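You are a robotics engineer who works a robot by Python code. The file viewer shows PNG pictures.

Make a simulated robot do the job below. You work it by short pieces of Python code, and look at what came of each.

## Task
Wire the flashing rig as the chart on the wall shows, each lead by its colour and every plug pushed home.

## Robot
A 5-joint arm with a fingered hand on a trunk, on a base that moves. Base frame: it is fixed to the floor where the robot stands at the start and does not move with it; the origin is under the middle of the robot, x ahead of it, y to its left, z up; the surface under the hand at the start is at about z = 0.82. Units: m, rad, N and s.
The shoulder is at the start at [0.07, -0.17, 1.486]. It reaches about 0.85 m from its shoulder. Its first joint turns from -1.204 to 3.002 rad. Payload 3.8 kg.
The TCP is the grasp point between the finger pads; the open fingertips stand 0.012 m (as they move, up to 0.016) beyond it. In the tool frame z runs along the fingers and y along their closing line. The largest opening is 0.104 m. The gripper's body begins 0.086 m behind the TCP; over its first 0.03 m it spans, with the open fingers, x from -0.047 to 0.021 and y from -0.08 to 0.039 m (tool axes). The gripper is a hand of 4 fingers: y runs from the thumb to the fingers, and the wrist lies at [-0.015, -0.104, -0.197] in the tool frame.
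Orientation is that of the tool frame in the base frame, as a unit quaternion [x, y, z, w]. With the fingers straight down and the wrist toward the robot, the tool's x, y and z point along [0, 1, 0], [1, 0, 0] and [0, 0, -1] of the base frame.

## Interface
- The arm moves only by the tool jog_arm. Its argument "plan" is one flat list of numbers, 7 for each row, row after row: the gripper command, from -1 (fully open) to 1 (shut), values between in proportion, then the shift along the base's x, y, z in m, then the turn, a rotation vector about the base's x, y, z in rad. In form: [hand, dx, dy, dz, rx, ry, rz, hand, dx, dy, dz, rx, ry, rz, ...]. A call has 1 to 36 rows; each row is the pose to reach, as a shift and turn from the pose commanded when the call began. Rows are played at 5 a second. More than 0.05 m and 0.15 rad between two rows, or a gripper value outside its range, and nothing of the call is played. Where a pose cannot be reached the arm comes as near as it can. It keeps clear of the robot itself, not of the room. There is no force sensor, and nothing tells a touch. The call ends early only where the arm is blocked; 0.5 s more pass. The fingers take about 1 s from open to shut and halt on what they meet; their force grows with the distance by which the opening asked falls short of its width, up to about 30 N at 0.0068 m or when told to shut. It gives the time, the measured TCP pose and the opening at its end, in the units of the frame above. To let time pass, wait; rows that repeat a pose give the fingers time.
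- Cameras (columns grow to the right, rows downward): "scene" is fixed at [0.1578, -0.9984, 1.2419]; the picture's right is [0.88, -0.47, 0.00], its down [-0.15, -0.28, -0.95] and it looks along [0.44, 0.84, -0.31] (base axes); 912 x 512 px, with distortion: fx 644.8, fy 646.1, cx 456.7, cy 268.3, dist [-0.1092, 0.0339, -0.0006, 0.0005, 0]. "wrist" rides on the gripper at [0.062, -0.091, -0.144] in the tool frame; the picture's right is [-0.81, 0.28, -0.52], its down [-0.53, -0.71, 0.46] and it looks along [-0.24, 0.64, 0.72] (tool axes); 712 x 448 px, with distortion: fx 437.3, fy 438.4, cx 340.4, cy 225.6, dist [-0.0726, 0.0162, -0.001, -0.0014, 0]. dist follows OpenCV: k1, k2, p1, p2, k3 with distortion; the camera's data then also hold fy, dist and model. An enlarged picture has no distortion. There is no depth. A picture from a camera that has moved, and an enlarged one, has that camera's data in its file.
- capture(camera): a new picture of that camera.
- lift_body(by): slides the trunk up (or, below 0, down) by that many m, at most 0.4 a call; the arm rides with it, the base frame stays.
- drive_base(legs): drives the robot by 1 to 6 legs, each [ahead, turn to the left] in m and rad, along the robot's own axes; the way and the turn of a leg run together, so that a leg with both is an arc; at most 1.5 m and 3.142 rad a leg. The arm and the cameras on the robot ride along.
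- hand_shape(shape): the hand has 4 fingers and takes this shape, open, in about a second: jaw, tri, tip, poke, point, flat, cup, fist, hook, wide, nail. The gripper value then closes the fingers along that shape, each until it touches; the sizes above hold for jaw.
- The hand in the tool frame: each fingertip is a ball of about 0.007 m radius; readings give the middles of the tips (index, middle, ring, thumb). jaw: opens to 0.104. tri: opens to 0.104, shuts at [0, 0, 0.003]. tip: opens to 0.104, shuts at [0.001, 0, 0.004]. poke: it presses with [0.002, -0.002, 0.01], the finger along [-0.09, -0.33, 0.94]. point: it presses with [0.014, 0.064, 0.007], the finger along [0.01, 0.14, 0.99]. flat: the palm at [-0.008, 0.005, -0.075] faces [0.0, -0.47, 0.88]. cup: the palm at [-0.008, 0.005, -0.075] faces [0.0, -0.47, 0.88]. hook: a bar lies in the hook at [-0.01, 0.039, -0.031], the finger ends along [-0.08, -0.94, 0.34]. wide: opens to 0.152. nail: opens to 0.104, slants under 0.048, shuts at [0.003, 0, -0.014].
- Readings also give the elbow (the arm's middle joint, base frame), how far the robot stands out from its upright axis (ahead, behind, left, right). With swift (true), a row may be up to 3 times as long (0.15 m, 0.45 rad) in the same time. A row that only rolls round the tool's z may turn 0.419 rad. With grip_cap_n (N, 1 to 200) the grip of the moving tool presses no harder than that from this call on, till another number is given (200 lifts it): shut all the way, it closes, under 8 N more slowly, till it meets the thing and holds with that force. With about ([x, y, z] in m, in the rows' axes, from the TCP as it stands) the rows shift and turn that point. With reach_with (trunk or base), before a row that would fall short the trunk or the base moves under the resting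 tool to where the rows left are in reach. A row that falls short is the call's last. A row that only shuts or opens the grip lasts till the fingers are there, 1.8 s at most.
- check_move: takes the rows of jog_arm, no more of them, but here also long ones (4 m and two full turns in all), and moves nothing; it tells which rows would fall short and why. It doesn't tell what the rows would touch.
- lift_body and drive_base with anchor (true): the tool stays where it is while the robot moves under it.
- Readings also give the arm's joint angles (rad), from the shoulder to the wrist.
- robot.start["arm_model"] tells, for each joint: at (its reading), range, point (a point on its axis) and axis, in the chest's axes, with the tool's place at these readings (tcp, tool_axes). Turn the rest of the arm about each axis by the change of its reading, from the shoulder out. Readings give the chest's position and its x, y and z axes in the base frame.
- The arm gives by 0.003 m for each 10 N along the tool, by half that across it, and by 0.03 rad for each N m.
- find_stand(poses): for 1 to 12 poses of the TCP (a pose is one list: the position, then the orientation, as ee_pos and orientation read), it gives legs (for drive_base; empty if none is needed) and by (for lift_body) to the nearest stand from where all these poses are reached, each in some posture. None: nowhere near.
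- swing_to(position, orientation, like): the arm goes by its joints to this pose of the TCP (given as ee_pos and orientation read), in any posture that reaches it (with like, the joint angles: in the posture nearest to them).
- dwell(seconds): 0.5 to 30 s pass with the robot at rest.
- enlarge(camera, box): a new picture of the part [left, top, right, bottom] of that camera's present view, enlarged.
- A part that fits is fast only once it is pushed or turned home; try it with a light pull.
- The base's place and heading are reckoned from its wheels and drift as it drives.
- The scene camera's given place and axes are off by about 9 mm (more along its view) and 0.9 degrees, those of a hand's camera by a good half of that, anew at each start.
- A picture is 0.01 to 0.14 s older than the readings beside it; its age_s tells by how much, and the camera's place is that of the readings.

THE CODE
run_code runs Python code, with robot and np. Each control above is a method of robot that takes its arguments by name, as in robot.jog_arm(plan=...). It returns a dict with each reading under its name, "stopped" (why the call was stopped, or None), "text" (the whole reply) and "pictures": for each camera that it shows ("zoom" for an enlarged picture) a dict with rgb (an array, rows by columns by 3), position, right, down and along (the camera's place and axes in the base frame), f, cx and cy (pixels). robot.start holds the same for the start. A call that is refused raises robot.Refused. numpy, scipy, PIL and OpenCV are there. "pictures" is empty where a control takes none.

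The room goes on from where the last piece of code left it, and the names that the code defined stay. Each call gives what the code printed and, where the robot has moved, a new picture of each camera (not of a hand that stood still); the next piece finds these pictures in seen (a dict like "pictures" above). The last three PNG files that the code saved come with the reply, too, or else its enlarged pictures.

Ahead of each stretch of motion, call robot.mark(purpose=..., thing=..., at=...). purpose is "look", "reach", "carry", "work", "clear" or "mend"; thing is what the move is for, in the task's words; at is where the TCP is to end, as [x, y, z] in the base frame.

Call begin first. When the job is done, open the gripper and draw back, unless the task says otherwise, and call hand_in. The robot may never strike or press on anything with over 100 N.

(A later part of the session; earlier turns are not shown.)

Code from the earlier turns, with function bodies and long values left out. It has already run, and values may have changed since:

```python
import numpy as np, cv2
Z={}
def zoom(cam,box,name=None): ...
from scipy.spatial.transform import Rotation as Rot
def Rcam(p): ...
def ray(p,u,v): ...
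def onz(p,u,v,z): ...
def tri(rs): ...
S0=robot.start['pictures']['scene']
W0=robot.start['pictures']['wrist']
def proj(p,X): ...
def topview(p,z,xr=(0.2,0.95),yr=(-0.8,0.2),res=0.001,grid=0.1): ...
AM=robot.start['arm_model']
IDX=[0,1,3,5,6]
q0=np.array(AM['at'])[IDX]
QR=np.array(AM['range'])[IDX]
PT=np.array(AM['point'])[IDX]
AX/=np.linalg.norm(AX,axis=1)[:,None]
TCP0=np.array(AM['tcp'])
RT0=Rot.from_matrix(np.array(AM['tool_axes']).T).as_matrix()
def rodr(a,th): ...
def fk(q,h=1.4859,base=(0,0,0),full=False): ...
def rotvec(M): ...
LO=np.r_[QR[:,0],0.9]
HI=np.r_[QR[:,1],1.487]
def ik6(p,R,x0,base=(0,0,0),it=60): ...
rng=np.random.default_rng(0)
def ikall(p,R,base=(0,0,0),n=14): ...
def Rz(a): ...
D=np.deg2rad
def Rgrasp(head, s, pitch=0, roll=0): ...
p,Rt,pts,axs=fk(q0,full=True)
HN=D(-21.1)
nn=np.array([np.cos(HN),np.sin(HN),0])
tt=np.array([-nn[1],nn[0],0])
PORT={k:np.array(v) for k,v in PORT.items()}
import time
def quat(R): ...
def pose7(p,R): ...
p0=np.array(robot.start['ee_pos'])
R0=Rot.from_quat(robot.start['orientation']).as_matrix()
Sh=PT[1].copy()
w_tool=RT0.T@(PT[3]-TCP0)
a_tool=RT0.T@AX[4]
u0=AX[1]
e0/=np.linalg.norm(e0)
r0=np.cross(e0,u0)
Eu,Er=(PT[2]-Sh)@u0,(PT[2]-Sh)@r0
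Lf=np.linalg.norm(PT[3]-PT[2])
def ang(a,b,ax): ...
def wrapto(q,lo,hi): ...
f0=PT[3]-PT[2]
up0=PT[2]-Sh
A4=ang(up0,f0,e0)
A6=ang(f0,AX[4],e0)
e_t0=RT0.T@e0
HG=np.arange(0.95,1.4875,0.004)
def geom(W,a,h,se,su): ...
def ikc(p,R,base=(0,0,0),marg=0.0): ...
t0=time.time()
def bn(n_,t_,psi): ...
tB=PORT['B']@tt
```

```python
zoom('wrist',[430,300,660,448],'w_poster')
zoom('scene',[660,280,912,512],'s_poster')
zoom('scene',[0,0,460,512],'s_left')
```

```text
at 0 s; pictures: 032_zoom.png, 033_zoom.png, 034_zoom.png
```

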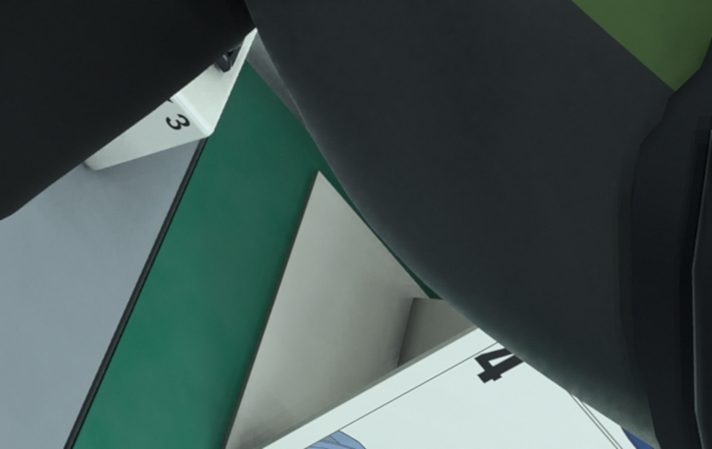

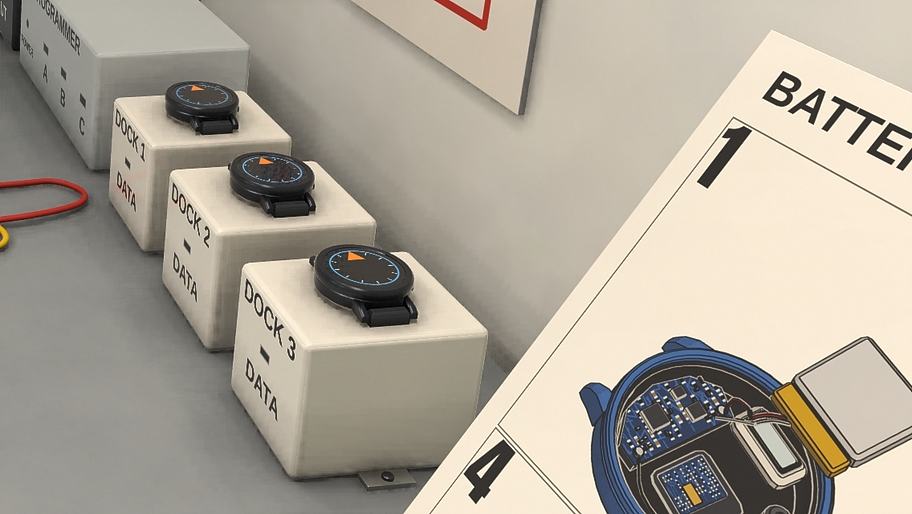

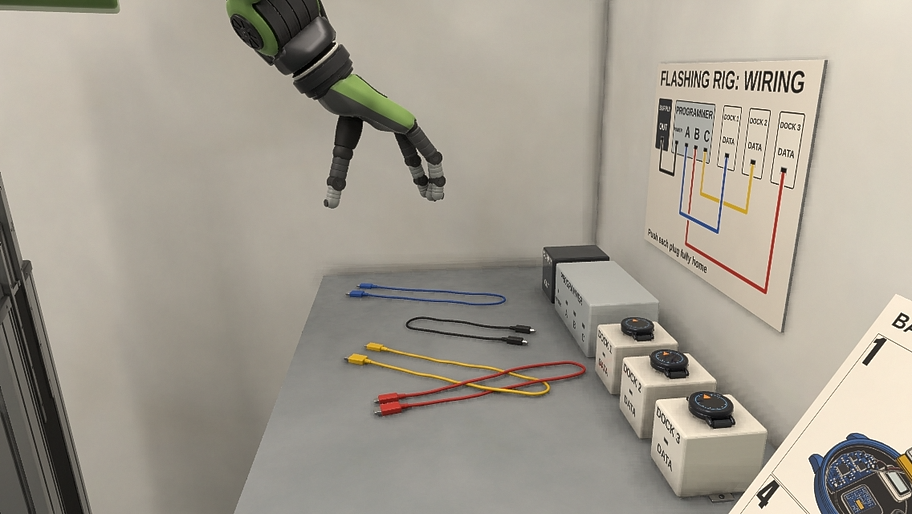

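```python
def nt(p): p=np.array(p);return np.array([p@nn,p@tt,p[2]])
def fromnt(n_,t_,z): return n_*nn+t_*tt+np.array([0,0,z])
X,e=tri([ray(Z['s_poster'],492,472),ray(Z['w_poster'],497,365)]);print('poster4',nt(X),e)
for uv in [(770,30),(405,513)]:
    o,d=ray(Z['s_poster'],*uv);print('poster edge at t', nt(o+d*((X@tt+0.012)-o@tt)/(d@tt)))
for uv in [(317,172),(227,445),(205,140),(72,447)]: print('w',nt(onz(Z['w_poster'],*uv,0.823)))
X,e=tri([ray(S0,770,166),ray(W0,622,97)]);print('chart',nt(X),e)
X,e=tri([ray(S0,706,229),ray(W0,481,73)]);print('chart',nt(X),e)
# wall corner line
for uv in [(590,20),(579,230)]:
    o,d=ray(S0,*uv);print('corner',nt(o+d*(X@nn+0.005-o@nn)/(d@nn)))
for uv in [(291,275),(207,511),(400,268),(520,264)]: print('edge',nt(onz(S0,*uv,0.823)))
# chest/column silhouettes assuming y of the robot axis
for uv in [(93,8),(0,10),(5,260),(65,511)]:
    o,d=ray(S0,*uv);print('robot',[o+d*(yy-o[1])/d[1] for yy in (-0.1,0,0.1)])
# plug sizes (top face corners)
for nm,key,pts in [('yA','w_y',[(88,305),(253,283),(260,372),(94,397),(27,328),(28,390),(88,320),(91,380)]),('yC','w_y',[(85,82),(244,73),(246,140),(88,151),(42,100),(42,136)]),('k','w_k',[(277,115),(391,118),(398,150),(431,151),(278,178)])]:
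    P=np.array([onz(Z[key],*uv,0.829) for uv in pts]);print(nm,np.round(1000*np.linalg.norm(P[:,None]-P[None],axis=2),1),sep='\n')
```

```text
poster4 [ 0.7641 -0.5231  0.9357] [0.0036939914228872025, 0.0036939914228870437]
poster edge at t [ 0.8436 -0.5111  1.0913]
poster edge at t [ 0.7448 -0.5111  0.9138]
w [ 0.8945 -0.5066  0.823 ]
w [ 0.7173 -0.5077  0.823 ]
w [ 0.842  -0.4368  0.823 ]
w [ 0.6534 -0.4378  0.823 ]
chart [ 0.9187 -0.2448  1.1346] [0.0001159848065317406, 0.0001159848065321877]
chart [ 0.9216 -0.1187  1.0322] [0.0006301385547275879, 0.0006301385547271509]
corner [0.9266 0.4332 1.3154]
corner [0.9266 0.4326 0.8841]
edge [0.3162 0.3812 0.823 ]
edge [ 0.3218 -0.3411  0.823 ]
edge [0.5375 0.4008 0.823 ]
edge [0.7906 0.3983 0.823 ]
robot [array([ 0.1431, -0.1   ,  1.3061]), array([0.1414, 0.    , 1.3132]), array([0.1398, 0.1   , 1.3204])]
robot [array([ 0.0451, -0.1   ,  1.3044]), array([0.0326, 0.    , 1.3114]), array([0.0201, 0.1   , 1.3183])]
robot [array([ 0.0003, -0.1   ,  1.0142]), array([-0.0172,  0.    ,  0.9888]), array([-0.0347,  0.1   ,  0.9635])]
robot [array([-0.0017, -0.1   ,  0.6392]), array([-0.0195,  0.    ,  0.5721]), array([-0.0372,  0.1   ,  0.505 ])]
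yA
[[ 0.  25.3 31.3 17.9  9.3 17.2  2.9 14.6]
 [25.3  0.  18.1 30.7 34.3 37.3 25.6 29.2]
 [31.3 18.1  0.  25.1 37.6 34.6 29.7 25.7]
 [17.9 30.7 25.1  0.  17.7  9.9 15.   3.3]
 [ 9.3 34.3 37.6 17.7  0.  11.8  8.8 14.7]
 [17.2 37.3 34.6  9.9 11.8  0.  14.7  9. ]
 [ 2.9 25.6 29.7 15.   8.8 14.7  0.  11.7]
 [14.6 29.2 25.7  3.3 14.7  9.  11.7  0. ]]
yC
[[ 0.  25.5 29.5 14.7  7.3 12.7]
 [25.5  0.  14.9 29.  32.2 33.8]
 [29.5 14.9  0.  25.  34.  32.2]
 [14.7 29.  25.   0.  13.4  7.9]
 [ 7.3 32.2 34.  13.4  0.   7.6]
 [12.7 33.8 32.2  7.9  7.6  0. ]]
k
[[ 0.  26.  26.5 34.  17.2]
 [26.   0.   8.8 11.2 34.5]
 [26.5  8.8  0.   7.8 30.4]
 [34.  11.2  7.8  0.  37.9]
 [17.2 34.5 30.4 37.9  0. ]]
at 0 s; pictures: none, as the robot has not moved
```

```python
def plugpose(key,tip,rel,z=0.827,L=0.009):
    a=onz(Z[key],*tip,z);b=onz(Z[key],*rel,z);d=(a-b)/np.linalg.norm(a-b)
    return a-d*(L+0.0125),np.arctan2(d[1],d[0]),np.linalg.norm(a-b)
PL={'rC':plugpose('w_red',(194,254),(362,54),L=.007),'rA':plugpose('w_red',(312,372),(467,148)),'yC':plugpose('w_y',(42,118),(304,102),L=.007),'yA':plugpose('w_y',(27,360),(318,316)),
 'k1':plugpose('w_k',(431,151),(230,144),0.829),'k2':plugpose('w_k',(489,333),(285,335),0.829),'bC':plugpose('s_b',(313,205),(546,220),0.826,L=.007),'bA':plugpose('s_b',(187,303),(442,315),0.826)}
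for k,v in PL.items(): print(k,v[0],nt(v[0]),np.rad2deg(v[1]),np.rad2deg(v[1]-HN),v[2])
CAMT=np.array([0.062,-0.091,-0.144])
def spheres(x,base):
    p,R,pts,axs=fk(x[:5],x[5],base,True);S_,E,W=pts[1],pts[2],pts[3]
    L=[(S_+(E-S_)*k,0.065) for k in (0.5,1)]+[(E+(W-E)*k,0.055) for k in (0.33,0.66,1)]+[(W+axs[4]*0.07,0.045),(p+R@CAMT,0.03),(p+R@[-0.012,-0.03,-0.11],0.04),(p+R@[-0.012,0.01,-0.09],0.038)]
    return np.array([l[0] for l in L]),np.array([l[1] for l in L])
def clear(x,base):
    C,r=spheres(x,base);n_=C@nn;t_=C@tt;z=C[:,2]
    dbox=np.hypot(np.maximum(0.763-n_,0),np.maximum(z-0.915,0))
    dtab=np.hypot(np.maximum(0.317-n_,0),np.maximum(z-0.823,0))
    dpost=np.sqrt(np.maximum(0.68-n_,0)**2+np.maximum(t_+0.5,0)**2+np.maximum(z-1.1,0)**2)
    return np.min(np.min([0.915-n_,0.425-t_,dbox,dtab,dpost],axis=0)-r)
def sols(p,R,base,marg=0.08,cl=0.015,hmin=1.06):
    return [x for x in ikc(p,R,base,marg) if x[5]>hmin and clear(x,base)>cl]
TGT={'k1':'OUT','k2':'POWER','bA':'A','bC':'D1','rA':'B','rC':'D3','yA':'C','yC':'D2'}
stands=[(n_,t_,ps) for n_ in (-0.1,0,0.1) for t_ in np.arange(-0.5,0.11,0.1) for ps in range(-45,91,15)]
t0=time.time();FE={}
for s in (1,-1):
  for pit in (0,15,30,45):
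    for k in PL:
        FE[s,pit,k,'g']={st:sols(PL[k][0],Rgrasp(PL[k][1],s,D(pit)),bn(*st)) for st in stands}
        FE[s,pit,k,'i']={st:sols(PORT[TGT[k]]-0.02*nn,Rgrasp(HN,s,D(pit)),bn(*st)) for st in stands}
    print(s,pit,' '.join('%s:%d/%d/%d'%(k,sum(1 for st in stands if FE[s,pit,k,'g'][st] and st[0]<=0),sum(1 for st in stands if FE[s,pit,k,'i'][st] and st[0]<=0),sum(1 for st in stands if FE[s,pit,k,'i'][st] and FE[s,pit,k,'g'][st] and st[0]<=0)) for k in PL),time.time()-t0)
```

```text
rC [ 0.3787 -0.3115  0.827 ] [ 0.4655 -0.1543  0.827 ] 168.32449473973966 189.42449473973969 0.042591588939260586
rA [ 0.3721 -0.3386  0.827 ] [ 0.469 -0.182  0.827] 171.43805784673776 192.53805784673776 0.04440512567330063
yC [ 0.4143 -0.1514  0.827 ] [0.441  0.0079 0.827 ] 128.10584024688993 149.20584024688995 0.042122601898925346
yA [ 0.3773 -0.181   0.827 ] [ 0.4171 -0.033   0.827 ] 130.35225247245768 151.45225247245767 0.044607052451063015
k1 [ 0.656  -0.2074  0.829 ] [0.6867 0.0426 0.829 ] -47.19938479895311 -26.09938479895311 0.04515782401324421
k2 [ 0.6205 -0.2401  0.829 ] [ 0.6653 -0.0006  0.829 ] -47.49665270224034 -26.39665270224034 0.04514035151025031
bC [0.4924 0.1265 0.826 ] [0.4139 0.2953 0.826 ] 141.8286004035385 162.9286004035385 0.041249688539070475
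bA [0.4625 0.0899 0.826 ] [0.3992 0.2504 0.826 ] 144.7976590501714 165.8976590501714 0.042848371784492065
1 0 rC:40/0/0 rA:44/2/0 yC:33/0/0 yA:37/3/2 k1:1/0/0 k2:4/1/0 bC:23/4/0 bA:24/2/2 5.682997703552246
1 15 rC:31/11/8 rA:26/6/0 yC:50/10/10 yA:49/6/5 k1:3/3/0 k2:4/3/0 bC:33/9/3 bA:35/5/5 10.540251016616821
1 30 rC:24/15/9 rA:19/10/0 yC:51/13/13 yA:50/9/6 k1:1/5/0 k2:4/7/1 bC:31/12/2 bA:35/6/6 15.437922716140747
1 45 rC:16/16/5 rA:15/8/1 yC:48/13/13 yA:50/9/8 k1:0/4/0 k2:0/6/0 bC:27/11/1 bA:31/6/6 20.200843334197998
-1 0 rC:6/0/0 rA:10/0/0 yC:2/0/0 yA:4/0/0 k1:38/0/0 k2:45/0/0 bC:0/0/0 bA:0/0/0 25.996822357177734
-1 15 rC:6/0/0 rA:6/21/1 yC:1/0/0 yA:1/24/0 k1:38/15/13 k2:42/17/15 bC:0/22/0 bA:0/21/0 32.150625467300415
-1 30 rC:7/0/0 rA:6/38/1 yC:0/33/0 yA:0/37/0 k1:28/24/13 k2:40/29/15 bC:0/37/0 bA:0/34/0 37.37769365310669
-1 45 rC:3/28/1 rA:4/36/4 yC:0/33/0 yA:0/38/0 k1:27/23/5 k2:25/29/8 bC:0/36/0 bA:0/32/0 44.28602409362793
at 0 s; pictures: none, as the robot has not moved
```

```python
def show(s,pit,k,n_=0):
    print('==',k,'s',s,'pit',pit,'n',n_,' (grasp h | insert h), columns t=',np.round(np.arange(-0.5,0.11,0.1),1))
    for ps in range(0,91,15):
        row=''
        for st in stands:
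            if st[0]==n_ and st[2]==ps:
                row+=' %16s'%(('/'.join('%.2f'%x[5] for x in FE[s,pit,k,'g'][st]) or '-')+'|'+('/'.join('%.2f'%x[5] for x in FE[s,pit,k,'i'][st]) or '-'))
        print('%4d'%ps,row)
for k in PL: show(1,30,k)
for k in ('k1','k2'): show(-1,30,k)
```

```text
-|-
  75            1.27|-              -|-           -|1.29              -|-              -|-              -|-              -|-
  90            1.32|-           1.35|-              -|-              -|-              -|-              -|-              -|-
== yC s 1 pit 30 n 0  (grasp h | insert h), columns t= [-0.5 -0.4 -0.3 -0.2 -0.1 -0.   0.1]
   0               -|-              -|-              -|-              -|-              -|-              -|-           1.12|-
  15               -|-              -|-              -|-              -|-              -|-        1.17|1.25        1.25|1.35
  30               -|-              -|-              -|-           1.06|-        1.20|1.35        1.28|1.42              -|-
  45               -|-              -|-        1.11|1.32        1.23|1.42        1.31|1.46           1.36|-           1.37|-
  60               -|-        1.16|1.38        1.26|1.45           1.35|-           1.40|-           1.42|-           1.42|-
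  75            1.20|-           1.30|-           1.40|-           1.46|-           1.48|-           1.47|-              -|-
  90            1.33|-           1.44|-              -|-              -|-              -|-              -|-              -|-
== yA s 1 pit 30 n 0  (grasp h | insert h), columns t= [-0.5 -0.4 -0.3 -0.2 -0.1 -0.   0.1]
   0               -|-              -|-              -|-              -|-              -|-              -|-           1.18|-
  15               -|-              -|-              -|-              -|-           1.10|-           1.22|-              -|-
  30               -|-              -|-              -|-           1.13|-           1.24|-           1.30|-           -|1.35
  45               -|-              -|-           1.16|-           1.26|-        1.33|1.32           -|1.42           -|1.46
  60            1.08|-           1.20|-           1.30|-        1.37|1.38        1.41|1.45           1.42|-           1.41|-
  75            1.24|-           1.34|-           1.42|-           1.47|-              -|-           1.47|-              -|-
  90            1.38|-           1.48|-              -|-              -|-              -|-              -|-              -|-
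== k1 s 1 pit 30 n 0  (grasp h | insert h), columns t= [-0.5 -0.4 -0.3 -0.2 -0.1 -0.   0.1]
   0               -|-              -|-              -|-              -|-              -|-              -|-              -|-
  15               -|-              -|-              -|-              -|-              -|-              -|-              -|-
  30               -|-              -|-              -|-              -|-              -|-              -|-              -|-
  45               -|-              -|-              -|-              -|-              -|-              -|-              -|-
  60               -|-              -|-              -|-              -|-              -|-           -|1.31           -|1.42
  75               -|-              -|-              -|-              -|-           -|1.28              -|-              -|-
  90               -|-              -|-              -|-              -|-              -|-              -|-              -|-
== k2 s 1 pit 30 n 0  (grasp h | insert h), columns t= [-0.5 -0.4 -0.3 -0.2 -0.1 -0.   0.1]
   0               -|-              -|-              -|-              -|-              -|-              -|-              -|-
  15               -|-              -|-              -|-              -|-              -|-              -|-              -|-
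  30               -|-              -|-              -|-              -|-              -|-              -|-              -|-
  45               -|-              -|-              -|-              -|-              -|-              -|-           -|1.37
  60               -|-              -|-              -|-              -|-           -|1.30           -|1.42              -|-
  75               -|-              -|-              -|-           -|1.27              -|-              -|-              -|-
  90               -|-              -|-              -|-              -|-              -|-              -|-              -|-
== bC s 1 pit 30 n 0  (grasp h | insert h), columns t= [-0.5 -0.4 -0.3 -0.2 -0.1 -0.   0.1]
   0               -|-              -|-              -|-              -|-              -|-              -|-              -|-
  15               -|-              -|-              -|-              -|-              -|-              -|-           -|1.25
  30               -|-              -|-              -|-              -|-              -|-           -|1.35        1.06|1.42
  45               -|-              -|-              -|-           -|1.32           -|1.42        1.11|1.46           1.23|-
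  60               -|-              -|-           -|1.38           -|1.45           1.16|-           1.26|-           1.33|-
  75               -|-              -|-           1.07|-           1.19|-           1.29|-           1.36|-           1.41|-
  90               -|-           1.08|-           1.21|-           1.32|-           1.40|-           1.46|-           1.48|-
== bA s 1 pit 30 n 0  (grasp h | insert h), columns t= [-0.5 -0.4 -0.3 -0.2 -0.1 -0.   0.1]
   0               -|-              -|-              -|-              -|-              -|-              -|-              -|-
  15               -|-              -|-              -|-              -|-              -|-              -|-              -|-
  30               -|-              -|-              -|-              -|-              -|-              -|-           1.14|-
  45               -|-              -|-              -|-              -|-              -|-        1.17|1.32        1.26|1.42
  60               -|-              -|-              -|-           1.08|-        1.20|1.38        1.29|1.45           1.34|-
  75               -|-              -|-           1.13|-           1.23|-           1.32|-           1.38|-           1.42|-
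  90               -|-           1.14|-           1.26|-           1.35|-           1.42|-           1.47|-           1.48|-
== k1 s -1 pit 30 n 0  (grasp h | insert h), columns t= [-0.5 -0.4 -0.3 -0.2 -0.1 -0.   0.1]
   0               -|-              -|-              -|-              -|-              -|-              -|-              -|-
  15               -|-              -|-              -|-              -|-              -|-              -|-           1.13|-
  30               -|-              -|-              -|-           1.40|-              -|-           1.19|-        1.26|1.13
  45               -|-              -|-           1.34|-              -|-        1.23|1.11        1.33|1.19        1.45|1.27
  60               -|-           1.33|-           1.42|-   1.46/1.48|1.15           -|1.23           -|1.31           -|1.38
  75               -|-              -|-              -|-           -|1.24           -|1.34           -|1.41           -|1.42
  90               -|-              -|-        1.33|1.20           -|1.31           -|1.38           -|1.39        1.16|1.33
== k2 s -1 pit 30 n 0  (grasp h | insert h), columns t= [-0.5 -0.4 -0.3 -0.2 -0.1 -0.   0.1]
   0               -|-              -|-              -|-              -|-              -|-              -|-              -|-
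  15               -|-              -|-              -|-           1.25|-              -|-           1.11|-           1.17|-
  30               -|-              -|-              -|-           1.46|-           1.18|-        1.22|1.12        1.32|1.20
  45               -|-           1.18|-           1.36|-        1.45|1.11        1.26|1.19        1.48|1.27           -|1.33
  60            1.22|-           1.36|-           -|1.15   1.29/1.37|1.22           -|1.31           -|1.38           -|1.41
  75            1.35|-           1.43|-        1.39|1.23           -|1.33           -|1.41           -|1.42           -|1.38
  90               -|-           -|1.19           -|1.30           -|1.38           -|1.39           -|1.33              -|-
at 0 s; pictures: none, as the robot has not moved
```

```python
def legs_end(legs,b=(0,0,0)):
    x,y,h=b
    for a,tn in legs:
        if abs(tn)<1e-9: x+=a*np.cos(h);y+=a*np.sin(h)
        else: x+=a/tn*(np.sin(h+tn)-np.sin(h));y+=-a/tn*(np.cos(h+tn)-np.cos(h));h+=tn
    return x,y,h
def fs(poses):
    r=robot.find_stand(poses=poses)
    if r['legs'] is None: return None
    x,y,h=legs_end(r['legs']);return np.round(np.r_[nt([x,y,0])[:2],np.rad2deg(h),1.486+r['by']],3)
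for k in PORT:
    print(k,[fs([pose7(PORT[k]-0.02*nn,Rgrasp(HN,s,D(pit)))]) for s,pit in ((1,0),(1,15),(1,30),(-1,0),(-1,15))])
for k in PL:
    print(k,[fs([pose7(PL[k][0],Rgrasp(PL[k][1],s,D(pit)))]) for s,pit in ((1,0),(1,15),(1,30),(-1,0),(-1,15))])
```

```text
OUT [None, None, None, array([ 0.07 ,  0.027, 30.023,  0.986]), array([ 0.097, -0.043, 30.023,  0.986])]
POWER [None, None, None, None, array([ 0.043,  0.097, 14.954,  0.986])]
A [None, None, None, array([ 0.027, -0.07 , 29.966,  0.986]), array([ 0.043,  0.097, 14.954,  1.086])]
B [None, array([ 0.07 ,  0.027, 30.023,  1.286]), array([-0.027,  0.07 , 29.966,  1.186]), array([ 0.14 ,  0.054, 15.011,  1.186]), None]
C [array([-0.027,  0.07 , 29.966,  1.186]), array([ 0.07 ,  0.027, 30.023,  1.386]), array([ 0.07 ,  0.027, 30.023,  1.286]), array([ 0.21 ,  0.081, 15.011,  1.286]), array([0.237, 0.011, 0.   , 1.086])]
D1 [array([ 0.14 ,  0.054, 15.011,  1.386]), array([ 0.21 ,  0.081, 15.011,  1.386]), array([ 0.043,  0.097, 14.954,  1.286]), array([0.14 , 0.054, 0.   , 1.086]), array([ 0.124, -0.113, 14.954,  1.186])]
D2 [array([ 0.081, -0.21 , 29.966,  1.386]), array([ 0.151, -0.183, 29.966,  1.386]), array([0.14 , 0.054, 0.   , 1.186]), array([ 0.065, -0.377, 30.023,  1.086]), array([ 0.038, -0.307, 29.966,  1.186])]
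D3 [array([ 0.043,  0.097, 14.954,  0.986]), array([0.237, 0.011, 0.   , 1.386]), array([ 0.237,  0.011, 15.011,  1.386]), None, array([ 0.151, -0.183, 14.954,  1.286])]
rC [array([ 0.   ,  0.   , 15.011,  1.286]), array([ 0.097, -0.043,  0.   ,  1.186]), array([-0.016, -0.167, 15.011,  0.986]), array([ 0.027, -0.07 , 29.966,  1.386]), array([ 0.097, -0.043, 30.023,  1.486])]
rA [array([-0.016, -0.167, 15.011,  1.186]), array([-0.07 , -0.027,  0.   ,  0.986]), array([ 0.027, -0.07 ,  0.   ,  0.986]), array([0.043, 0.097, 0.   , 1.286]), array([ 0.07 ,  0.027, 15.011,  1.386])]
yC [array([ 0.043,  0.097, 29.966,  1.386]), array([ 0.   ,  0.   , 15.011,  1.186]), array([ 0.027, -0.07 , 15.011,  1.086]), array([ 0.21 ,  0.081, 30.023,  1.486]), array([ 0.21 ,  0.081, 15.011,  1.486])]
yA [array([-0.027,  0.07 , 15.011,  1.286]), array([-0.07 , -0.027, 15.011,  1.186]), None, None, array([ 0.21 ,  0.081, 15.011,  1.486])]
k1 [None, None, None, array([ 0.   ,  0.   , 15.011,  0.986]), array([ 0.14 ,  0.054, 30.023,  1.286])]
k2 [None, None, None, array([0.043, 0.097, 0.   , 0.886]), array([ 0.07 ,  0.027, 30.023,  1.286])]
bC [array([ 0.14 ,  0.054, 59.989,  1.486]), array([ 0.027, -0.07 , 59.989,  1.186]), array([-0.027,  0.07 , 29.966,  0.886]), None, None]
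bA [array([-0.097,  0.043, 30.023,  1.086]), array([ 0.07 ,  0.027, 59.989,  1.286]), array([-0.027,  0.07 , 29.966,  1.086]), None, None]
at 0 s; pictures: scene, wrist
```

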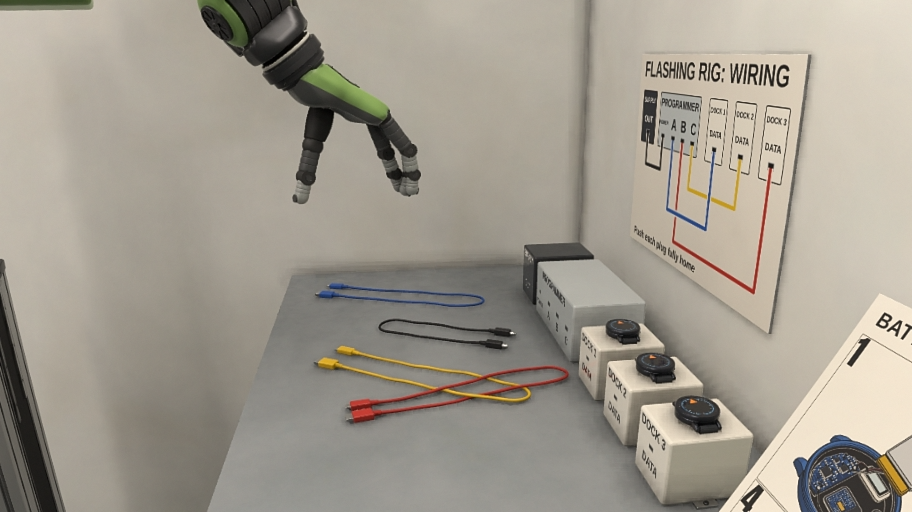

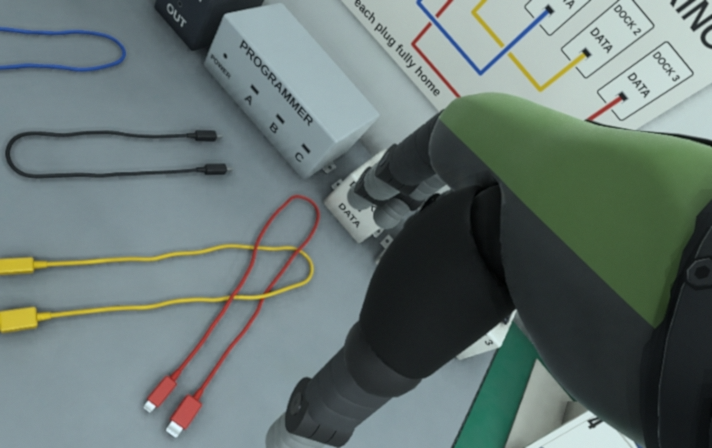

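```python
def chk(rows):
    r=robot.check_move(plan=[float(v) for row in rows for v in row]);return r['text'].split('\nfingertips')[0]
for dz in (0.02,0.04,0.06,0.08,0.1,0.15,0.25):
    print(-dz,chk([[-1,0,0,-dz,0,0,0]]))
print(chk([[-1,0,0,-0.01*k,0,0,0] for k in range(1,25)]))
for dz in (0.005,0.01,0.02,0.04): print(dz,chk([[-1,0,0,dz,0,0,0]]))
# joint-space rows at a fixed trunk height
rows=[]
for k in range(1,11):
    p,R=fk(q0+np.array([0.03,-0.03,-0.05,0.05,-0.06])*k);rows.append(np.r_[-1,p-p0,rotvec(R@R0.T)])
print(chk(rows))
```

```text
-0.02 would fall short: row 1 (row 1: the arm can't take that pose from this posture; short by 0.019 m and 0.0 rad; no clear posture reaches the last pose from here; it does with the tool turned by [0.262, 0.0, 0.0] rad about the base axes; with reach_with the robot looks for a place from which the rows are in reach)
-0.04 would fall short: row 1 (row 1: the arm can't take that pose from this posture; short by 0.039 m and 0.0 rad; no clear posture reaches the last pose from here; with reach_with the robot looks for a place from which the rows are in reach)
-0.06 would fall short: row 1 (row 1: the arm can't take that pose from this posture; short by 0.059 m and 0.0 rad; no clear posture reaches the last pose from here; it does with the base -0.2 m ahead and 0.0 to the left and the trunk moved by -0.15; with reach_with the robot looks for a place from which the rows are in reach)
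-0.08 would fall short: row 1 (row 1: the arm can't take that pose from this posture; short by 0.079 m and 0.0 rad; no clear posture reaches the last pose from here; with reach_with the robot looks for a place from which the rows are in reach)
-0.1 would fall short: row 1 (row 1: the arm can't take that pose from this posture; short by 0.098 m and 0.0 rad; the last pose is in reach with the trunk moved by -0.1 m; with reach_with the robot looks for a place from which the rows are in reach)
-0.15 would fall short: row 1 (row 1: the arm can't take that pose from this posture; short by 0.148 m and 0.0 rad; the last pose is in reach with the trunk moved by -0.15 m; with reach_with the robot looks for a place from which the rows are in reach)
-0.25 would fall short: row 1 (row 1: the arm can't take that pose from this posture; short by 0.248 m and 0.0 rad; the last pose is in reach with the trunk moved by -0.25 m; with reach_with the robot looks for a place from which the rows are in reach)
would fall short: row 1, 2, 3, 4, 5, 6, 7, 8, 9, 10, 11, 12, 13, 14, 15, 16, 17, 18, 19, 20, 21, 22, 23, 24 (row 1: the arm can't take that pose from this posture; short by 0.009 m and 0.0 rad; no clear posture reaches the last pose from here; it does with the tool turned by [-0.192, -0.192, 0.0] rad about the base axes; with reach_with the robot looks for a place from which the rows are in reach)
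0.005 would fall short: row 1 (row 1: the arm can't take that pose from this posture; short by 0.004 m and 0.0 rad; no clear posture reaches the last pose from here; with reach_with the robot looks for a place from which the rows are in reach)
0.01 would fall short: row 1 (row 1: the arm can't take that pose from this posture; short by 0.01 m and 0.0 rad; no clear posture reaches the last pose from here; with reach_with the robot looks for a place from which the rows are in reach)
0.02 would fall short: row 1 (row 1: the arm can't take that pose from this posture; short by 0.02 m and 0.0 rad; no clear posture reaches the last pose from here; it does with the tool turned by [-0.262, 0.0, 0.0] rad about the base axes; with reach_with the robot looks for a place from which the rows are in reach)
0.04 would fall short: row 1 (row 1: the arm can't take that pose from this posture; short by 0.04 m and 0.0 rad; no clear posture reaches the last pose from here; it does with the base -0.1 m ahead and 0.0 to the left; it does with the tool turned by [-0.192, -0.192, 0.0] rad about the base axes; with reach_with the robot looks for a place from which the rows are in reach)
every row is in reach
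at 0 s; pictures: scene, wrist
```

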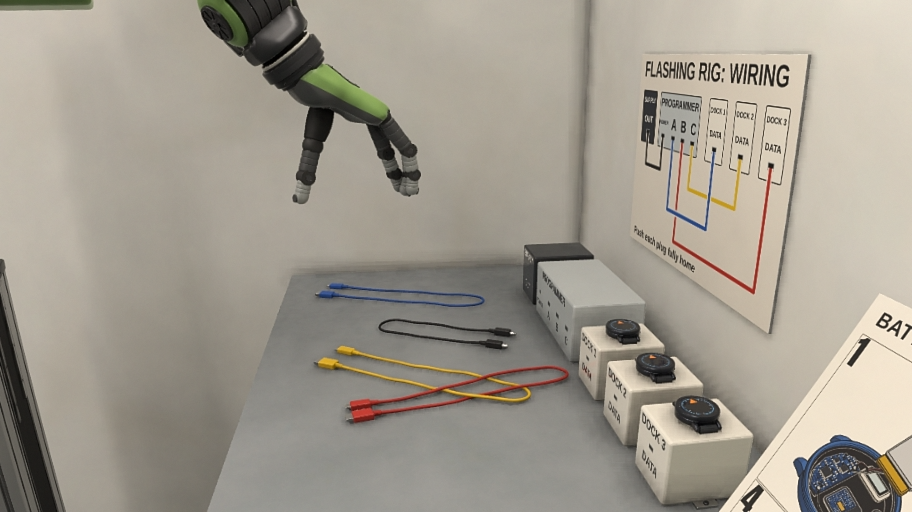

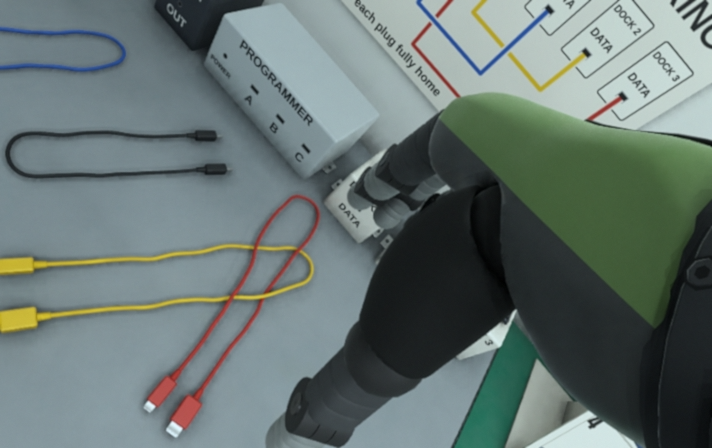

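```python
def covec(x,base):
    p,R,pts,axs=fk(x[:5],x[5],base,True)
    J=np.c_[np.cross(axs,p-pts),axs];U,S_,Vt=np.linalg.svd(J*np.r_[1,1,1,.25,.25,.25])
    c=Vt[-1]*np.r_[1,1,1,.25,.25,.25];return c/np.linalg.norm(c[3:]),S_[-1]
PSI=np.arange(-15,91,7.5)
def feas(p,R,n_,t_):
    out={}
    for ps in PSI:
        b=bn(n_,t_,ps);ss=[x for x in sols(p,R,b,0.1,0.015,1.1) if x[5]<1.47]
        if ss: out[ps]=ss
    return out
t0=time.time();FF={}
for pit in (25,):
  for n_ in (0,0.05,0.1,0.15,0.2):
    for t_ in (-0.2,-0.1,-0.05,0,0.07):
        row=''
        for k in PL:
            g=feas(PL[k][0],Rgrasp(PL[k][1],1,D(pit)),n_,t_);i=feas(PORT[TGT[k]]-0.02*nn,Rgrasp(HN,1,D(pit)),n_,t_)
            FF[pit,n_,t_,k]=(g,i)
            row+=' %s:%2d/%2d/%d'%(k,len(g),len(i),len(set(g)&set(i)))
        print(pit,'%.2f %5.2f'%(n_,t_),row)
print(time.time()-t0)
```

```text
25 0.00 -0.20  rC: 2/ 3/2 rA: 1/ 2/0 yC: 5/ 2/2 yA: 6/ 2/2 k1: 1/ 0/0 k2: 0/ 1/0 bC: 4/ 2/0 bA: 4/ 1/1
25 0.00 -0.10  rC: 1/ 3/1 rA: 1/ 2/0 yC: 7/ 3/3 yA: 8/ 2/2 k1: 1/ 1/0 k2: 0/ 2/0 bC: 5/ 2/0 bA: 6/ 2/2
25 0.00 -0.05  rC: 1/ 3/0 rA: 0/ 2/0 yC: 7/ 3/3 yA: 7/ 3/3 k1: 0/ 1/0 k2: 0/ 2/0 bC: 6/ 3/0 bA: 7/ 2/2
25 0.00  0.00  rC: 1/ 3/0 rA: 1/ 3/0 yC: 7/ 3/3 yA: 5/ 2/0 k1: 2/ 2/0 k2: 0/ 2/0 bC: 6/ 3/0 bA: 6/ 2/2
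25 0.00  0.07  rC: 0/ 2/0 rA: 0/ 3/0 yC: 7/ 3/3 yA: 4/ 3/0 k1: 2/ 2/0 k2: 2/ 2/1 bC: 7/ 4/1 bA: 7/ 3/3
25 0.05 -0.20  rC: 1/ 2/1 rA: 2/ 2/0 yC: 5/ 1/1 yA: 5/ 2/2 k1: 0/ 1/0 k2: 0/ 2/0 bC: 4/ 2/0 bA: 4/ 2/1
25 0.05 -0.10  rC: 1/ 3/0 rA: 1/ 1/0 yC: 6/ 2/2 yA: 6/ 2/2 k1: 0/ 2/0 k2: 0/ 2/0 bC: 5/ 1/0 bA: 6/ 2/2
25 0.05 -0.05  rC: 0/ 3/0 rA: 1/ 2/0 yC: 7/ 3/3 yA: 4/ 2/0 k1: 0/ 2/0 k2: 0/ 2/0 bC: 6/ 2/0 bA: 5/ 1/1
25 0.05  0.00  rC: 1/ 4/1 rA: 0/ 2/0 yC: 6/ 3/3 yA: 3/ 1/0 k1: 0/ 2/0 k2: 0/ 2/0 bC: 5/ 2/0 bA: 6/ 2/2
25 0.05  0.07  rC: 0/ 3/0 rA: 0/ 2/0 yC: 5/ 3/2 yA: 3/ 2/0 k1: 0/ 2/0 k2: 0/ 1/0 bC: 6/ 3/0 bA: 6/ 2/2
25 0.10 -0.20  rC: 1/ 2/1 rA: 2/ 1/0 yC: 3/ 1/0 yA: 4/ 1/1 k1: 0/ 1/0 k2: 0/ 2/0 bC: 3/ 1/0 bA: 4/ 2/1
25 0.10 -0.10  rC: 1/ 3/1 rA: 0/ 1/0 yC: 4/ 2/0 yA: 2/ 1/0 k1: 0/ 2/0 k2: 0/ 1/0 bC: 5/ 1/0 bA: 5/ 1/0
25 0.10 -0.05  rC: 1/ 3/0 rA: 0/ 1/0 yC: 3/ 3/1 yA: 1/ 2/0 k1: 0/ 1/0 k2: 0/ 2/0 bC: 4/ 2/0 bA: 4/ 1/0
25 0.10  0.00  rC: 1/ 3/0 rA: 1/ 2/0 yC: 2/ 3/1 yA: 2/ 1/0 k1: 0/ 1/0 k2: 0/ 1/0 bC: 5/ 2/0 bA: 5/ 1/0
25 0.10  0.07  rC: 1/ 4/0 rA: 0/ 2/0 yC: 3/ 4/2 yA: 2/ 2/0 k1: 0/ 1/0 k2: 0/ 1/0 bC: 4/ 3/0 bA: 4/ 2/0
25 0.15 -0.20  rC: 1/ 2/1 rA: 1/ 1/0 yC: 2/ 1/0 yA: 3/ 0/0 k1: 0/ 2/0 k2: 0/ 1/0 bC: 3/ 1/0 bA: 3/ 0/0
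25 0.15 -0.10  rC: 1/ 3/1 rA: 1/ 1/0 yC: 2/ 2/0 yA: 0/ 1/0 k1: 0/ 1/0 k2: 0/ 1/0 bC: 4/ 1/0 bA: 3/ 0/0
25 0.15 -0.05  rC: 1/ 4/1 rA: 1/ 1/0 yC: 1/ 3/0 yA: 0/ 1/0 k1: 0/ 0/0 k2: 0/ 0/0 bC: 3/ 2/0 bA: 3/ 1/0
25 0.15  0.00  rC: 1/ 3/0 rA: 0/ 1/0 yC: 1/ 3/0 yA: 0/ 1/0 k1: 0/ 1/0 k2: 0/ 1/0 bC: 3/ 2/0 bA: 3/ 1/0
25 0.15  0.07  rC: 0/ 3/0 rA: 0/ 1/0 yC: 1/ 3/0 yA: 0/ 2/0 k1: 0/ 1/0 k2: 0/ 1/0 bC: 3/ 3/0 bA: 1/ 2/0
25 0.20 -0.20  rC: 0/ 2/0 rA: 0/ 0/0 yC: 2/ 1/0 yA: 2/ 0/0 k1: 0/ 0/0 k2: 0/ 0/0 bC: 3/ 0/0 bA: 3/ 0/0
25 0.20 -0.10  rC: 0/ 4/0 rA: 1/ 0/0 yC: 1/ 1/0 yA: 0/ 0/0 k1: 0/ 0/0 k2: 0/ 0/0 bC: 2/ 1/0 bA: 2/ 0/0
25 0.20 -0.05  rC: 1/ 4/0 rA: 1/ 0/0 yC: 0/ 3/0 yA: 0/ 0/0 k1: 0/ 0/0 k2: 0/ 0/0 bC: 1/ 1/0 bA: 2/ 0/0
25 0.20  0.00  rC: 0/ 4/0 rA: 0/ 0/0 yC: 0/ 4/0 yA: 0/ 1/0 k1: 0/ 0/0 k2: 0/ 0/0 bC: 2/ 1/0 bA: 2/ 0/0
25 0.20  0.07  rC: 0/ 4/0 rA: 0/ 1/0 yC: 0/ 4/0 yA: 0/ 1/0 k1: 0/ 0/0 k2: 0/ 0/0 bC: 2/ 3/0 bA: 1/ 0/0
9.66034722328186
at 0 s; pictures: none, as the robot has not moved
```

```python
def info(x,b):
    c,sv=covec(x,b)
    return 'q=%s h=%.2f sv=%.3f dn=%.1f dt=%.1f dz=%.1f cl=%.2f'%(np.round(x[:5],2),x[5],sv,np.rad2deg(c[:3]@nn*0.01),np.rad2deg(c[:3]@tt*0.01),np.rad2deg(c[2]*0.01),clear(x,b))
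t0=time.time()
CAND={}
for k in PL:
  for s in ((1,-1) if k[0]=='k' else (1,)):
    pit=30;L=[]
    for n_ in (-0.15,-0.1,-0.05,0,0.05,0.1):
      for t_ in (-0.4,-0.3,-0.2,-0.1,0,0.07):
        for ps in np.arange(0,91,5):
            b=bn(n_,t_,ps)
            i=[x for x in sols(PORT[TGT[k]]-0.02*nn,Rgrasp(HN,s,D(pit)),b,0.1,0.015,1.1) if x[5]<1.47]
            if not i: continue
            g=[x for x in sols(PL[k][0],Rgrasp(PL[k][1],s,D(pit)),b,0.1,0.015,1.1) if x[5]<1.47]
            if g: L.append(((n_,t_,ps),g[0],i[0]))
    CAND[k,s]=L
    print(k,s,len(L),' '.join('(%g,%g,%d)'%l[0] for l in L))
    for l in L[len(L)//2:len(L)//2+1]:
        b=bn(*l[0]);print('   ',l[0],'\n     G',info(l[1],b),'\n     I',info(l[2],b))
print(time.time()-t0)
```

```text
rC 1 52 (-0.15,-0.4,60) (-0.15,-0.3,50) (-0.15,-0.2,40) (-0.15,-0.2,45) (-0.1,-0.4,55) (-0.1,-0.3,40) (-0.1,-0.3,45) (-0.1,-0.3,50) (-0.1,-0.2,30) (-0.1,-0.2,35) (-0.1,-0.2,40) (-0.1,-0.1,25) (-0.05,-0.4,50) (-0.05,-0.4,55) (-0.05,-0.3,40) (-0.05,-0.3,45) (-0.05,-0.3,50) (-0.05,-0.2,25) (-0.05,-0.2,30) (-0.05,-0.2,35) (-0.05,-0.1,20) (0,-0.4,45) (0,-0.4,50) (0,-0.4,55) (0,-0.4,60) (0,-0.3,35) (0,-0.3,40) (0,-0.3,45) (0,-0.3,50) (0,-0.2,25) (0,-0.2,30) (0,-0.1,15) (0,0,5) (0.05,-0.4,45) (0.05,-0.4,50) (0.05,-0.4,55) (0.05,-0.3,35) (0.05,-0.3,40) (0.05,-0.3,45) (0.05,-0.2,20) (0.05,-0.2,25) (0.05,-0.2,30) (0.05,-0.1,10) (0.05,0,0) (0.1,-0.4,45) (0.1,-0.4,50) (0.1,-0.3,35) (0.1,-0.3,40) (0.1,-0.3,45) (0.1,-0.2,20) (0.1,-0.2,25) (0.1,-0.1,10)
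    (0, -0.3, np.int64(40)) 
     G q=[-0.94  1.89  1.68  0.69  1.65] h=1.18 sv=0.142 dn=1.0 dt=2.2 dz=-2.4 cl=0.04 
     I q=[ 0.08  0.77  1.01 -1.41  2.62] h=1.38 sv=0.095 dn=-0.5 dt=-0.9 dz=0.9 cl=0.04
rA 1 0 
yC 1 97 (-0.15,-0.3,60) (-0.15,-0.2,50) (-0.15,-0.1,40) (-0.15,-0.1,45) (-0.15,0,35) (-0.15,0,40) (-0.1,-0.4,60) (-0.1,-0.4,65) (-0.1,-0.3,50) (-0.1,-0.3,55) (-0.1,-0.2,40) (-0.1,-0.2,45) (-0.1,-0.2,50) (-0.1,-0.1,30) (-0.1,-0.1,35) (-0.1,-0.1,40) (-0.1,0,25) (-0.1,0,30) (-0.1,0,35) (-0.1,0.07,20) (-0.1,0.07,25) (-0.05,-0.4,55) (-0.05,-0.4,60) (-0.05,-0.4,65) (-0.05,-0.3,45) (-0.05,-0.3,50) (-0.05,-0.3,55) (-0.05,-0.2,35) (-0.05,-0.2,40) (-0.05,-0.2,45) (-0.05,-0.2,50) (-0.05,-0.1,25) (-0.05,-0.1,30) (-0.05,-0.1,35) (-0.05,-0.1,40) (-0.05,-0.1,45) (-0.05,0,20) (-0.05,0,25) (-0.05,0,30) (-0.05,0,35) (-0.05,0.07,15) (-0.05,0.07,20) (-0.05,0.07,25) (0,-0.4,55) (0,-0.4,60) (0,-0.4,65) (0,-0.3,45) (0,-0.3,50) (0,-0.3,55) (0,-0.3,60) (0,-0.2,35) (0,-0.2,40) (0,-0.2,45) (0,-0.2,50) (0,-0.1,25) (0,-0.1,30) (0,-0.1,35) (0,-0.1,40) (0,-0.1,45) (0,0,15) (0,0,20) (0,0,25) (0,0,30) (0,0,35) (0,0.07,10) (0,0.07,15) (0,0.07,20) (0,0.07,25) (0.05,-0.4,60) (0.05,-0.4,65) (0.05,-0.3,50) (0.05,-0.3,55) (0.05,-0.2,35) (0.05,-0.2,40) (0.05,-0.2,45) (0.05,-0.1,20) (0.05,-0.1,25) (0.05,-0.1,30) (0.05,-0.1,35) (0.05,-0.1,40) (0.05,0,10) (0.05,0,15) (0.05,0,20) (0.05,0,25) (0.05,0,30) (0.05,0.07,5) (0.05,0.07,10) (0.05,0.07,15) (0.1,-0.2,45) (0.1,-0.1,30) (0.1,-0.1,35) (0.1,-0.1,40) (0.1,0,10) (0.1,0,15) (0.1,0,20) (0.1,0.07,0) (0.1,0.07,5)
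    (0, -0.3, np.int64(55)) 
     G q=[-0.8   1.52  1.95 -0.17  2.08] h=1.22 sv=0.098 dn=1.5 dt=-10.6 dz=10.1 cl=0.04 
     I q=[ 0.21  0.75  0.53 -1.2   2.74] h=1.43 sv=0.060 dn=-1.3 dt=-1.0 dz=1.5 cl=0.04
yA 1 50 (-0.15,-0.1,60) (-0.15,0,45) (-0.15,0,50) (-0.15,0.07,40) (-0.15,0.07,45) (-0.1,-0.2,60) (-0.1,-0.2,65) (-0.1,-0.1,50) (-0.1,-0.1,55) (-0.1,0,40) (-0.1,0,45) (-0.1,0,50) (-0.1,0.07,35) (-0.1,0.07,40) (-0.1,0.07,45) (-0.05,-0.3,70) (-0.05,-0.3,75) (-0.05,-0.2,55) (-0.05,-0.2,60) (-0.05,-0.2,65) (-0.05,-0.1,45) (-0.05,-0.1,50) (-0.05,-0.1,55) (-0.05,0,35) (-0.05,0,40) (-0.05,0,45) (-0.05,0,50) (0,-0.4,80) (0,-0.3,65) (0,-0.3,70) (0,-0.2,55) (0,-0.2,60) (0,-0.2,65) (0,-0.1,45) (0,-0.1,50) (0,-0.1,55) (0,-0.1,60) (0.05,-0.4,75) (0.05,-0.4,80) (0.05,-0.3,65) (0.05,-0.3,70) (0.05,-0.2,55) (0.05,-0.2,60) (0.05,-0.2,65) (0.05,-0.1,50) (0.05,-0.1,55) (0.1,-0.4,75) (0.1,-0.4,80) (0.1,-0.3,65) (0.1,-0.2,55)
    (-0.05, 0, np.int64(45)) 
     G q=[-1.04  1.07  1.36  0.62  1.43] h=1.35 sv=0.118 dn=0.8 dt=0.4 dz=-2.6 cl=0.04 
     I q=[ 0.25  0.82  0.6  -1.18  2.55] h=1.38 sv=0.065 dn=-1.5 dt=-0.8 dz=1.3 cl=0.04
k1 1 0 
k1 -1 69 (-0.1,-0.1,65) (-0.1,-0.1,70) (-0.1,-0.1,75) (-0.1,-0.1,80) (-0.1,0,50) (-0.1,0,55) (-0.1,0,60) (-0.1,0,65) (-0.1,0,70) (-0.1,0,85) (-0.1,0.07,45) (-0.1,0.07,50) (-0.1,0.07,55) (-0.1,0.07,60) (-0.1,0.07,65) (-0.1,0.07,80) (-0.05,-0.2,70) (-0.05,-0.2,75) (-0.05,-0.2,80) (-0.05,-0.2,85) (-0.05,-0.1,50) (-0.05,-0.1,55) (-0.05,-0.1,60) (-0.05,-0.1,65) (-0.05,-0.1,70) (-0.05,0,45) (-0.05,0,50) (-0.05,0,55) (-0.05,0,60) (-0.05,0,65) (-0.05,0.07,35) (-0.05,0.07,40) (-0.05,0.07,45) (-0.05,0.07,50) (-0.05,0.07,55) (-0.05,0.07,60) (-0.05,0.07,90) (0,-0.3,90) (0,-0.2,60) (0,-0.2,65) (0,-0.2,70) (0,-0.1,45) (0,-0.1,50) (0,-0.1,55) (0,0,40) (0,0,45) (0,0.07,35)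 (0,0.07,40) (0,0.07,45) (0.05,-0.3,80) (0.05,-0.3,85) (0.05,-0.2,50) (0.05,-0.2,55) (0.05,-0.2,60) (0.05,-0.2,65) (0.05,-0.1,40) (0.05,-0.1,45) (0.05,-0.1,50) (0.05,0,35) (0.05,0,40) (0.05,0.07,30) (0.05,0.07,35) (0.1,-0.3,85) (0.1,-0.2,60) (0.1,-0.1,40) (0.1,-0.1,45) (0.1,0,35) (0.1,0.07,25) (0.1,0.07,30)
    (-0.05, 0.07, np.int64(55)) 
     G q=[-0.38  0.85  0.55  0.26  0.54] h=1.43 sv=0.051 dn=1.8 dt=0.1 dz=-1.1 cl=0.05 
     I q=[-0.76  1.42  1.01  0.32  0.89] h=1.28 sv=0.101 dn=3.6 dt=1.8 dz=-2.9 cl=0.03
k2 1 1 (-0.05,0.07,45)
    (-0.05, 0.07, np.int64(45)) 
     G q=[ 0.37  0.72  0.37 -1.35  2.88] h=1.38 sv=0.060 dn=-2.0 dt=-0.6 dz=1.6 cl=0.04 
     I q=[ 0.32  0.85  0.97 -1.59  2.49] h=1.28 sv=0.098 dn=-1.0 dt=-1.2 dz=0.7 cl=0.04
k2 -1 93 (-0.1,-0.2,65) (-0.1,-0.2,70) (-0.1,-0.2,75) (-0.1,-0.2,80) (-0.1,-0.1,50) (-0.1,-0.1,55) (-0.1,-0.1,60) (-0.1,-0.1,65) (-0.1,-0.1,70) (-0.1,0,45) (-0.1,0,50) (-0.1,0,55) (-0.1,0,60) (-0.1,0,65) (-0.1,0,80) (-0.1,0.07,40) (-0.1,0.07,45) (-0.1,0.07,50) (-0.1,0.07,55) (-0.1,0.07,60) (-0.1,0.07,75) (-0.05,-0.3,80) (-0.05,-0.3,85) (-0.05,-0.3,90) (-0.05,-0.2,60) (-0.05,-0.2,65) (-0.05,-0.2,70) (-0.05,-0.1,45) (-0.05,-0.1,50) (-0.05,-0.1,55) (-0.05,-0.1,60) (-0.05,0,35) (-0.05,0,40) (-0.05,0,45) (-0.05,0,50) (-0.05,0,55) (-0.05,0,60) (-0.05,0.07,30) (-0.05,0.07,35) (-0.05,0.07,40) (-0.05,0.07,45) (-0.05,0.07,50) (-0.05,0.07,55) (0,-0.3,65) (0,-0.3,70) (0,-0.3,75) (0,-0.2,45) (0,-0.2,50) (0,-0.2,55) (0,-0.2,60) (0,-0.1,40) (0,-0.1,45) (0,0,30) (0,0,35) (0,0,40) (0,0.07,25) (0,0.07,30) (0,0.07,35) (0,0.07,40) (0.05,-0.4,85) (0.05,-0.3,50) (0.05,-0.3,55) (0.05,-0.3,60) (0.05,-0.3,70) (0.05,-0.3,75) (0.05,-0.2,45) (0.05,-0.2,50) (0.05,-0.2,55) (0.05,-0.1,35) (0.05,-0.1,40) (0.05,0,25) (0.05,0,30) (0.05,0,35) (0.05,0.07,20) (0.05,0.07,25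) (0.05,0.07,30) (0.1,-0.4,85) (0.1,-0.4,90) (0.1,-0.3,50) (0.1,-0.3,55) (0.1,-0.3,60) (0.1,-0.3,65) (0.1,-0.3,70) (0.1,-0.3,75) (0.1,-0.2,40) (0.1,-0.2,50) (0.1,-0.2,55) (0.1,-0.1,35) (0.1,-0.1,40) (0.1,0,25) (0.1,0,30) (0.1,0.07,20) (0.1,0.07,25)
    (0, -0.2, np.int64(45)) 
     G q=[ 0.13  0.51  0.85 -0.33 -0.03] h=1.45 sv=0.077 dn=0.6 dt=-0.2 dz=0.2 cl=0.05 
     I q=[-0.86  2.2   1.35  0.07  1.56] h=1.11 sv=0.092 dn=1.3 dt=1.2 dz=-1.5 cl=0.03
bC 1 3 (-0.05,0,45) (0,0,45) (0,0.07,40)
    (0, 0, np.int64(45)) 
     G q=[-0.69  1.94  2.08  0.02  2.22] h=1.11 sv=0.114 dn=-0.9 dt=7.4 dz=-5.0 cl=0.04 
     I q=[ 0.12  0.76  0.34 -0.83  2.66] h=1.46 sv=0.039 dn=-2.3 dt=-0.2 dz=2.6 cl=0.04
bA 1 56 (-0.15,0,60) (-0.15,0.07,50) (-0.15,0.07,55) (-0.1,-0.1,60) (-0.1,-0.1,65) (-0.1,0,50) (-0.1,0,55) (-0.1,0.07,40) (-0.1,0.07,45) (-0.1,0.07,50) (-0.05,-0.2,70) (-0.05,-0.2,75) (-0.05,-0.1,55) (-0.05,-0.1,60) (-0.05,-0.1,65) (-0.05,0,45) (-0.05,0,50) (-0.05,0,55) (-0.05,0.07,40) (-0.05,0.07,45) (-0.05,0.07,50) (0,-0.3,80) (0,-0.3,85) (0,-0.2,65) (0,-0.2,70) (0,-0.1,55) (0,-0.1,60) (0,-0.1,65) (0,0,45) (0,0,50) (0,0,55) (0,0,60) (0,0.07,35) (0,0.07,40) (0,0.07,45) (0,0.07,50) (0,0.07,55) (0.05,-0.3,75) (0.05,-0.3,80) (0.05,-0.2,65) (0.05,-0.2,70) (0.05,-0.1,55) (0.05,-0.1,60) (0.05,-0.1,65) (0.05,0,45) (0.05,0,50) (0.05,0,55) (0.05,0.07,35) (0.05,0.07,40) (0.05,0.07,45) (0.05,0.07,50) (0.1,-0.4,90) (0.1,-0.3,75) (0.1,-0.3,80) (0.1,0,50) (0.1,0.07,45)
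    (0, 0, np.int64(45)) 
     G q=[-0.8   1.78  2.08  0.02  2.  ] h=1.17 sv=0.113 dn=-1.1 dt=7.8 dz=-6.6 cl=0.04 
     I q=[ 0.18  0.79  1.14 -1.67  2.61] h=1.32 sv=0.107 dn=-0.5 dt=-1.1 dz=0.7 cl=0.04
19.064576148986816
at 0 s; pictures: none, as the robot has not moved
```

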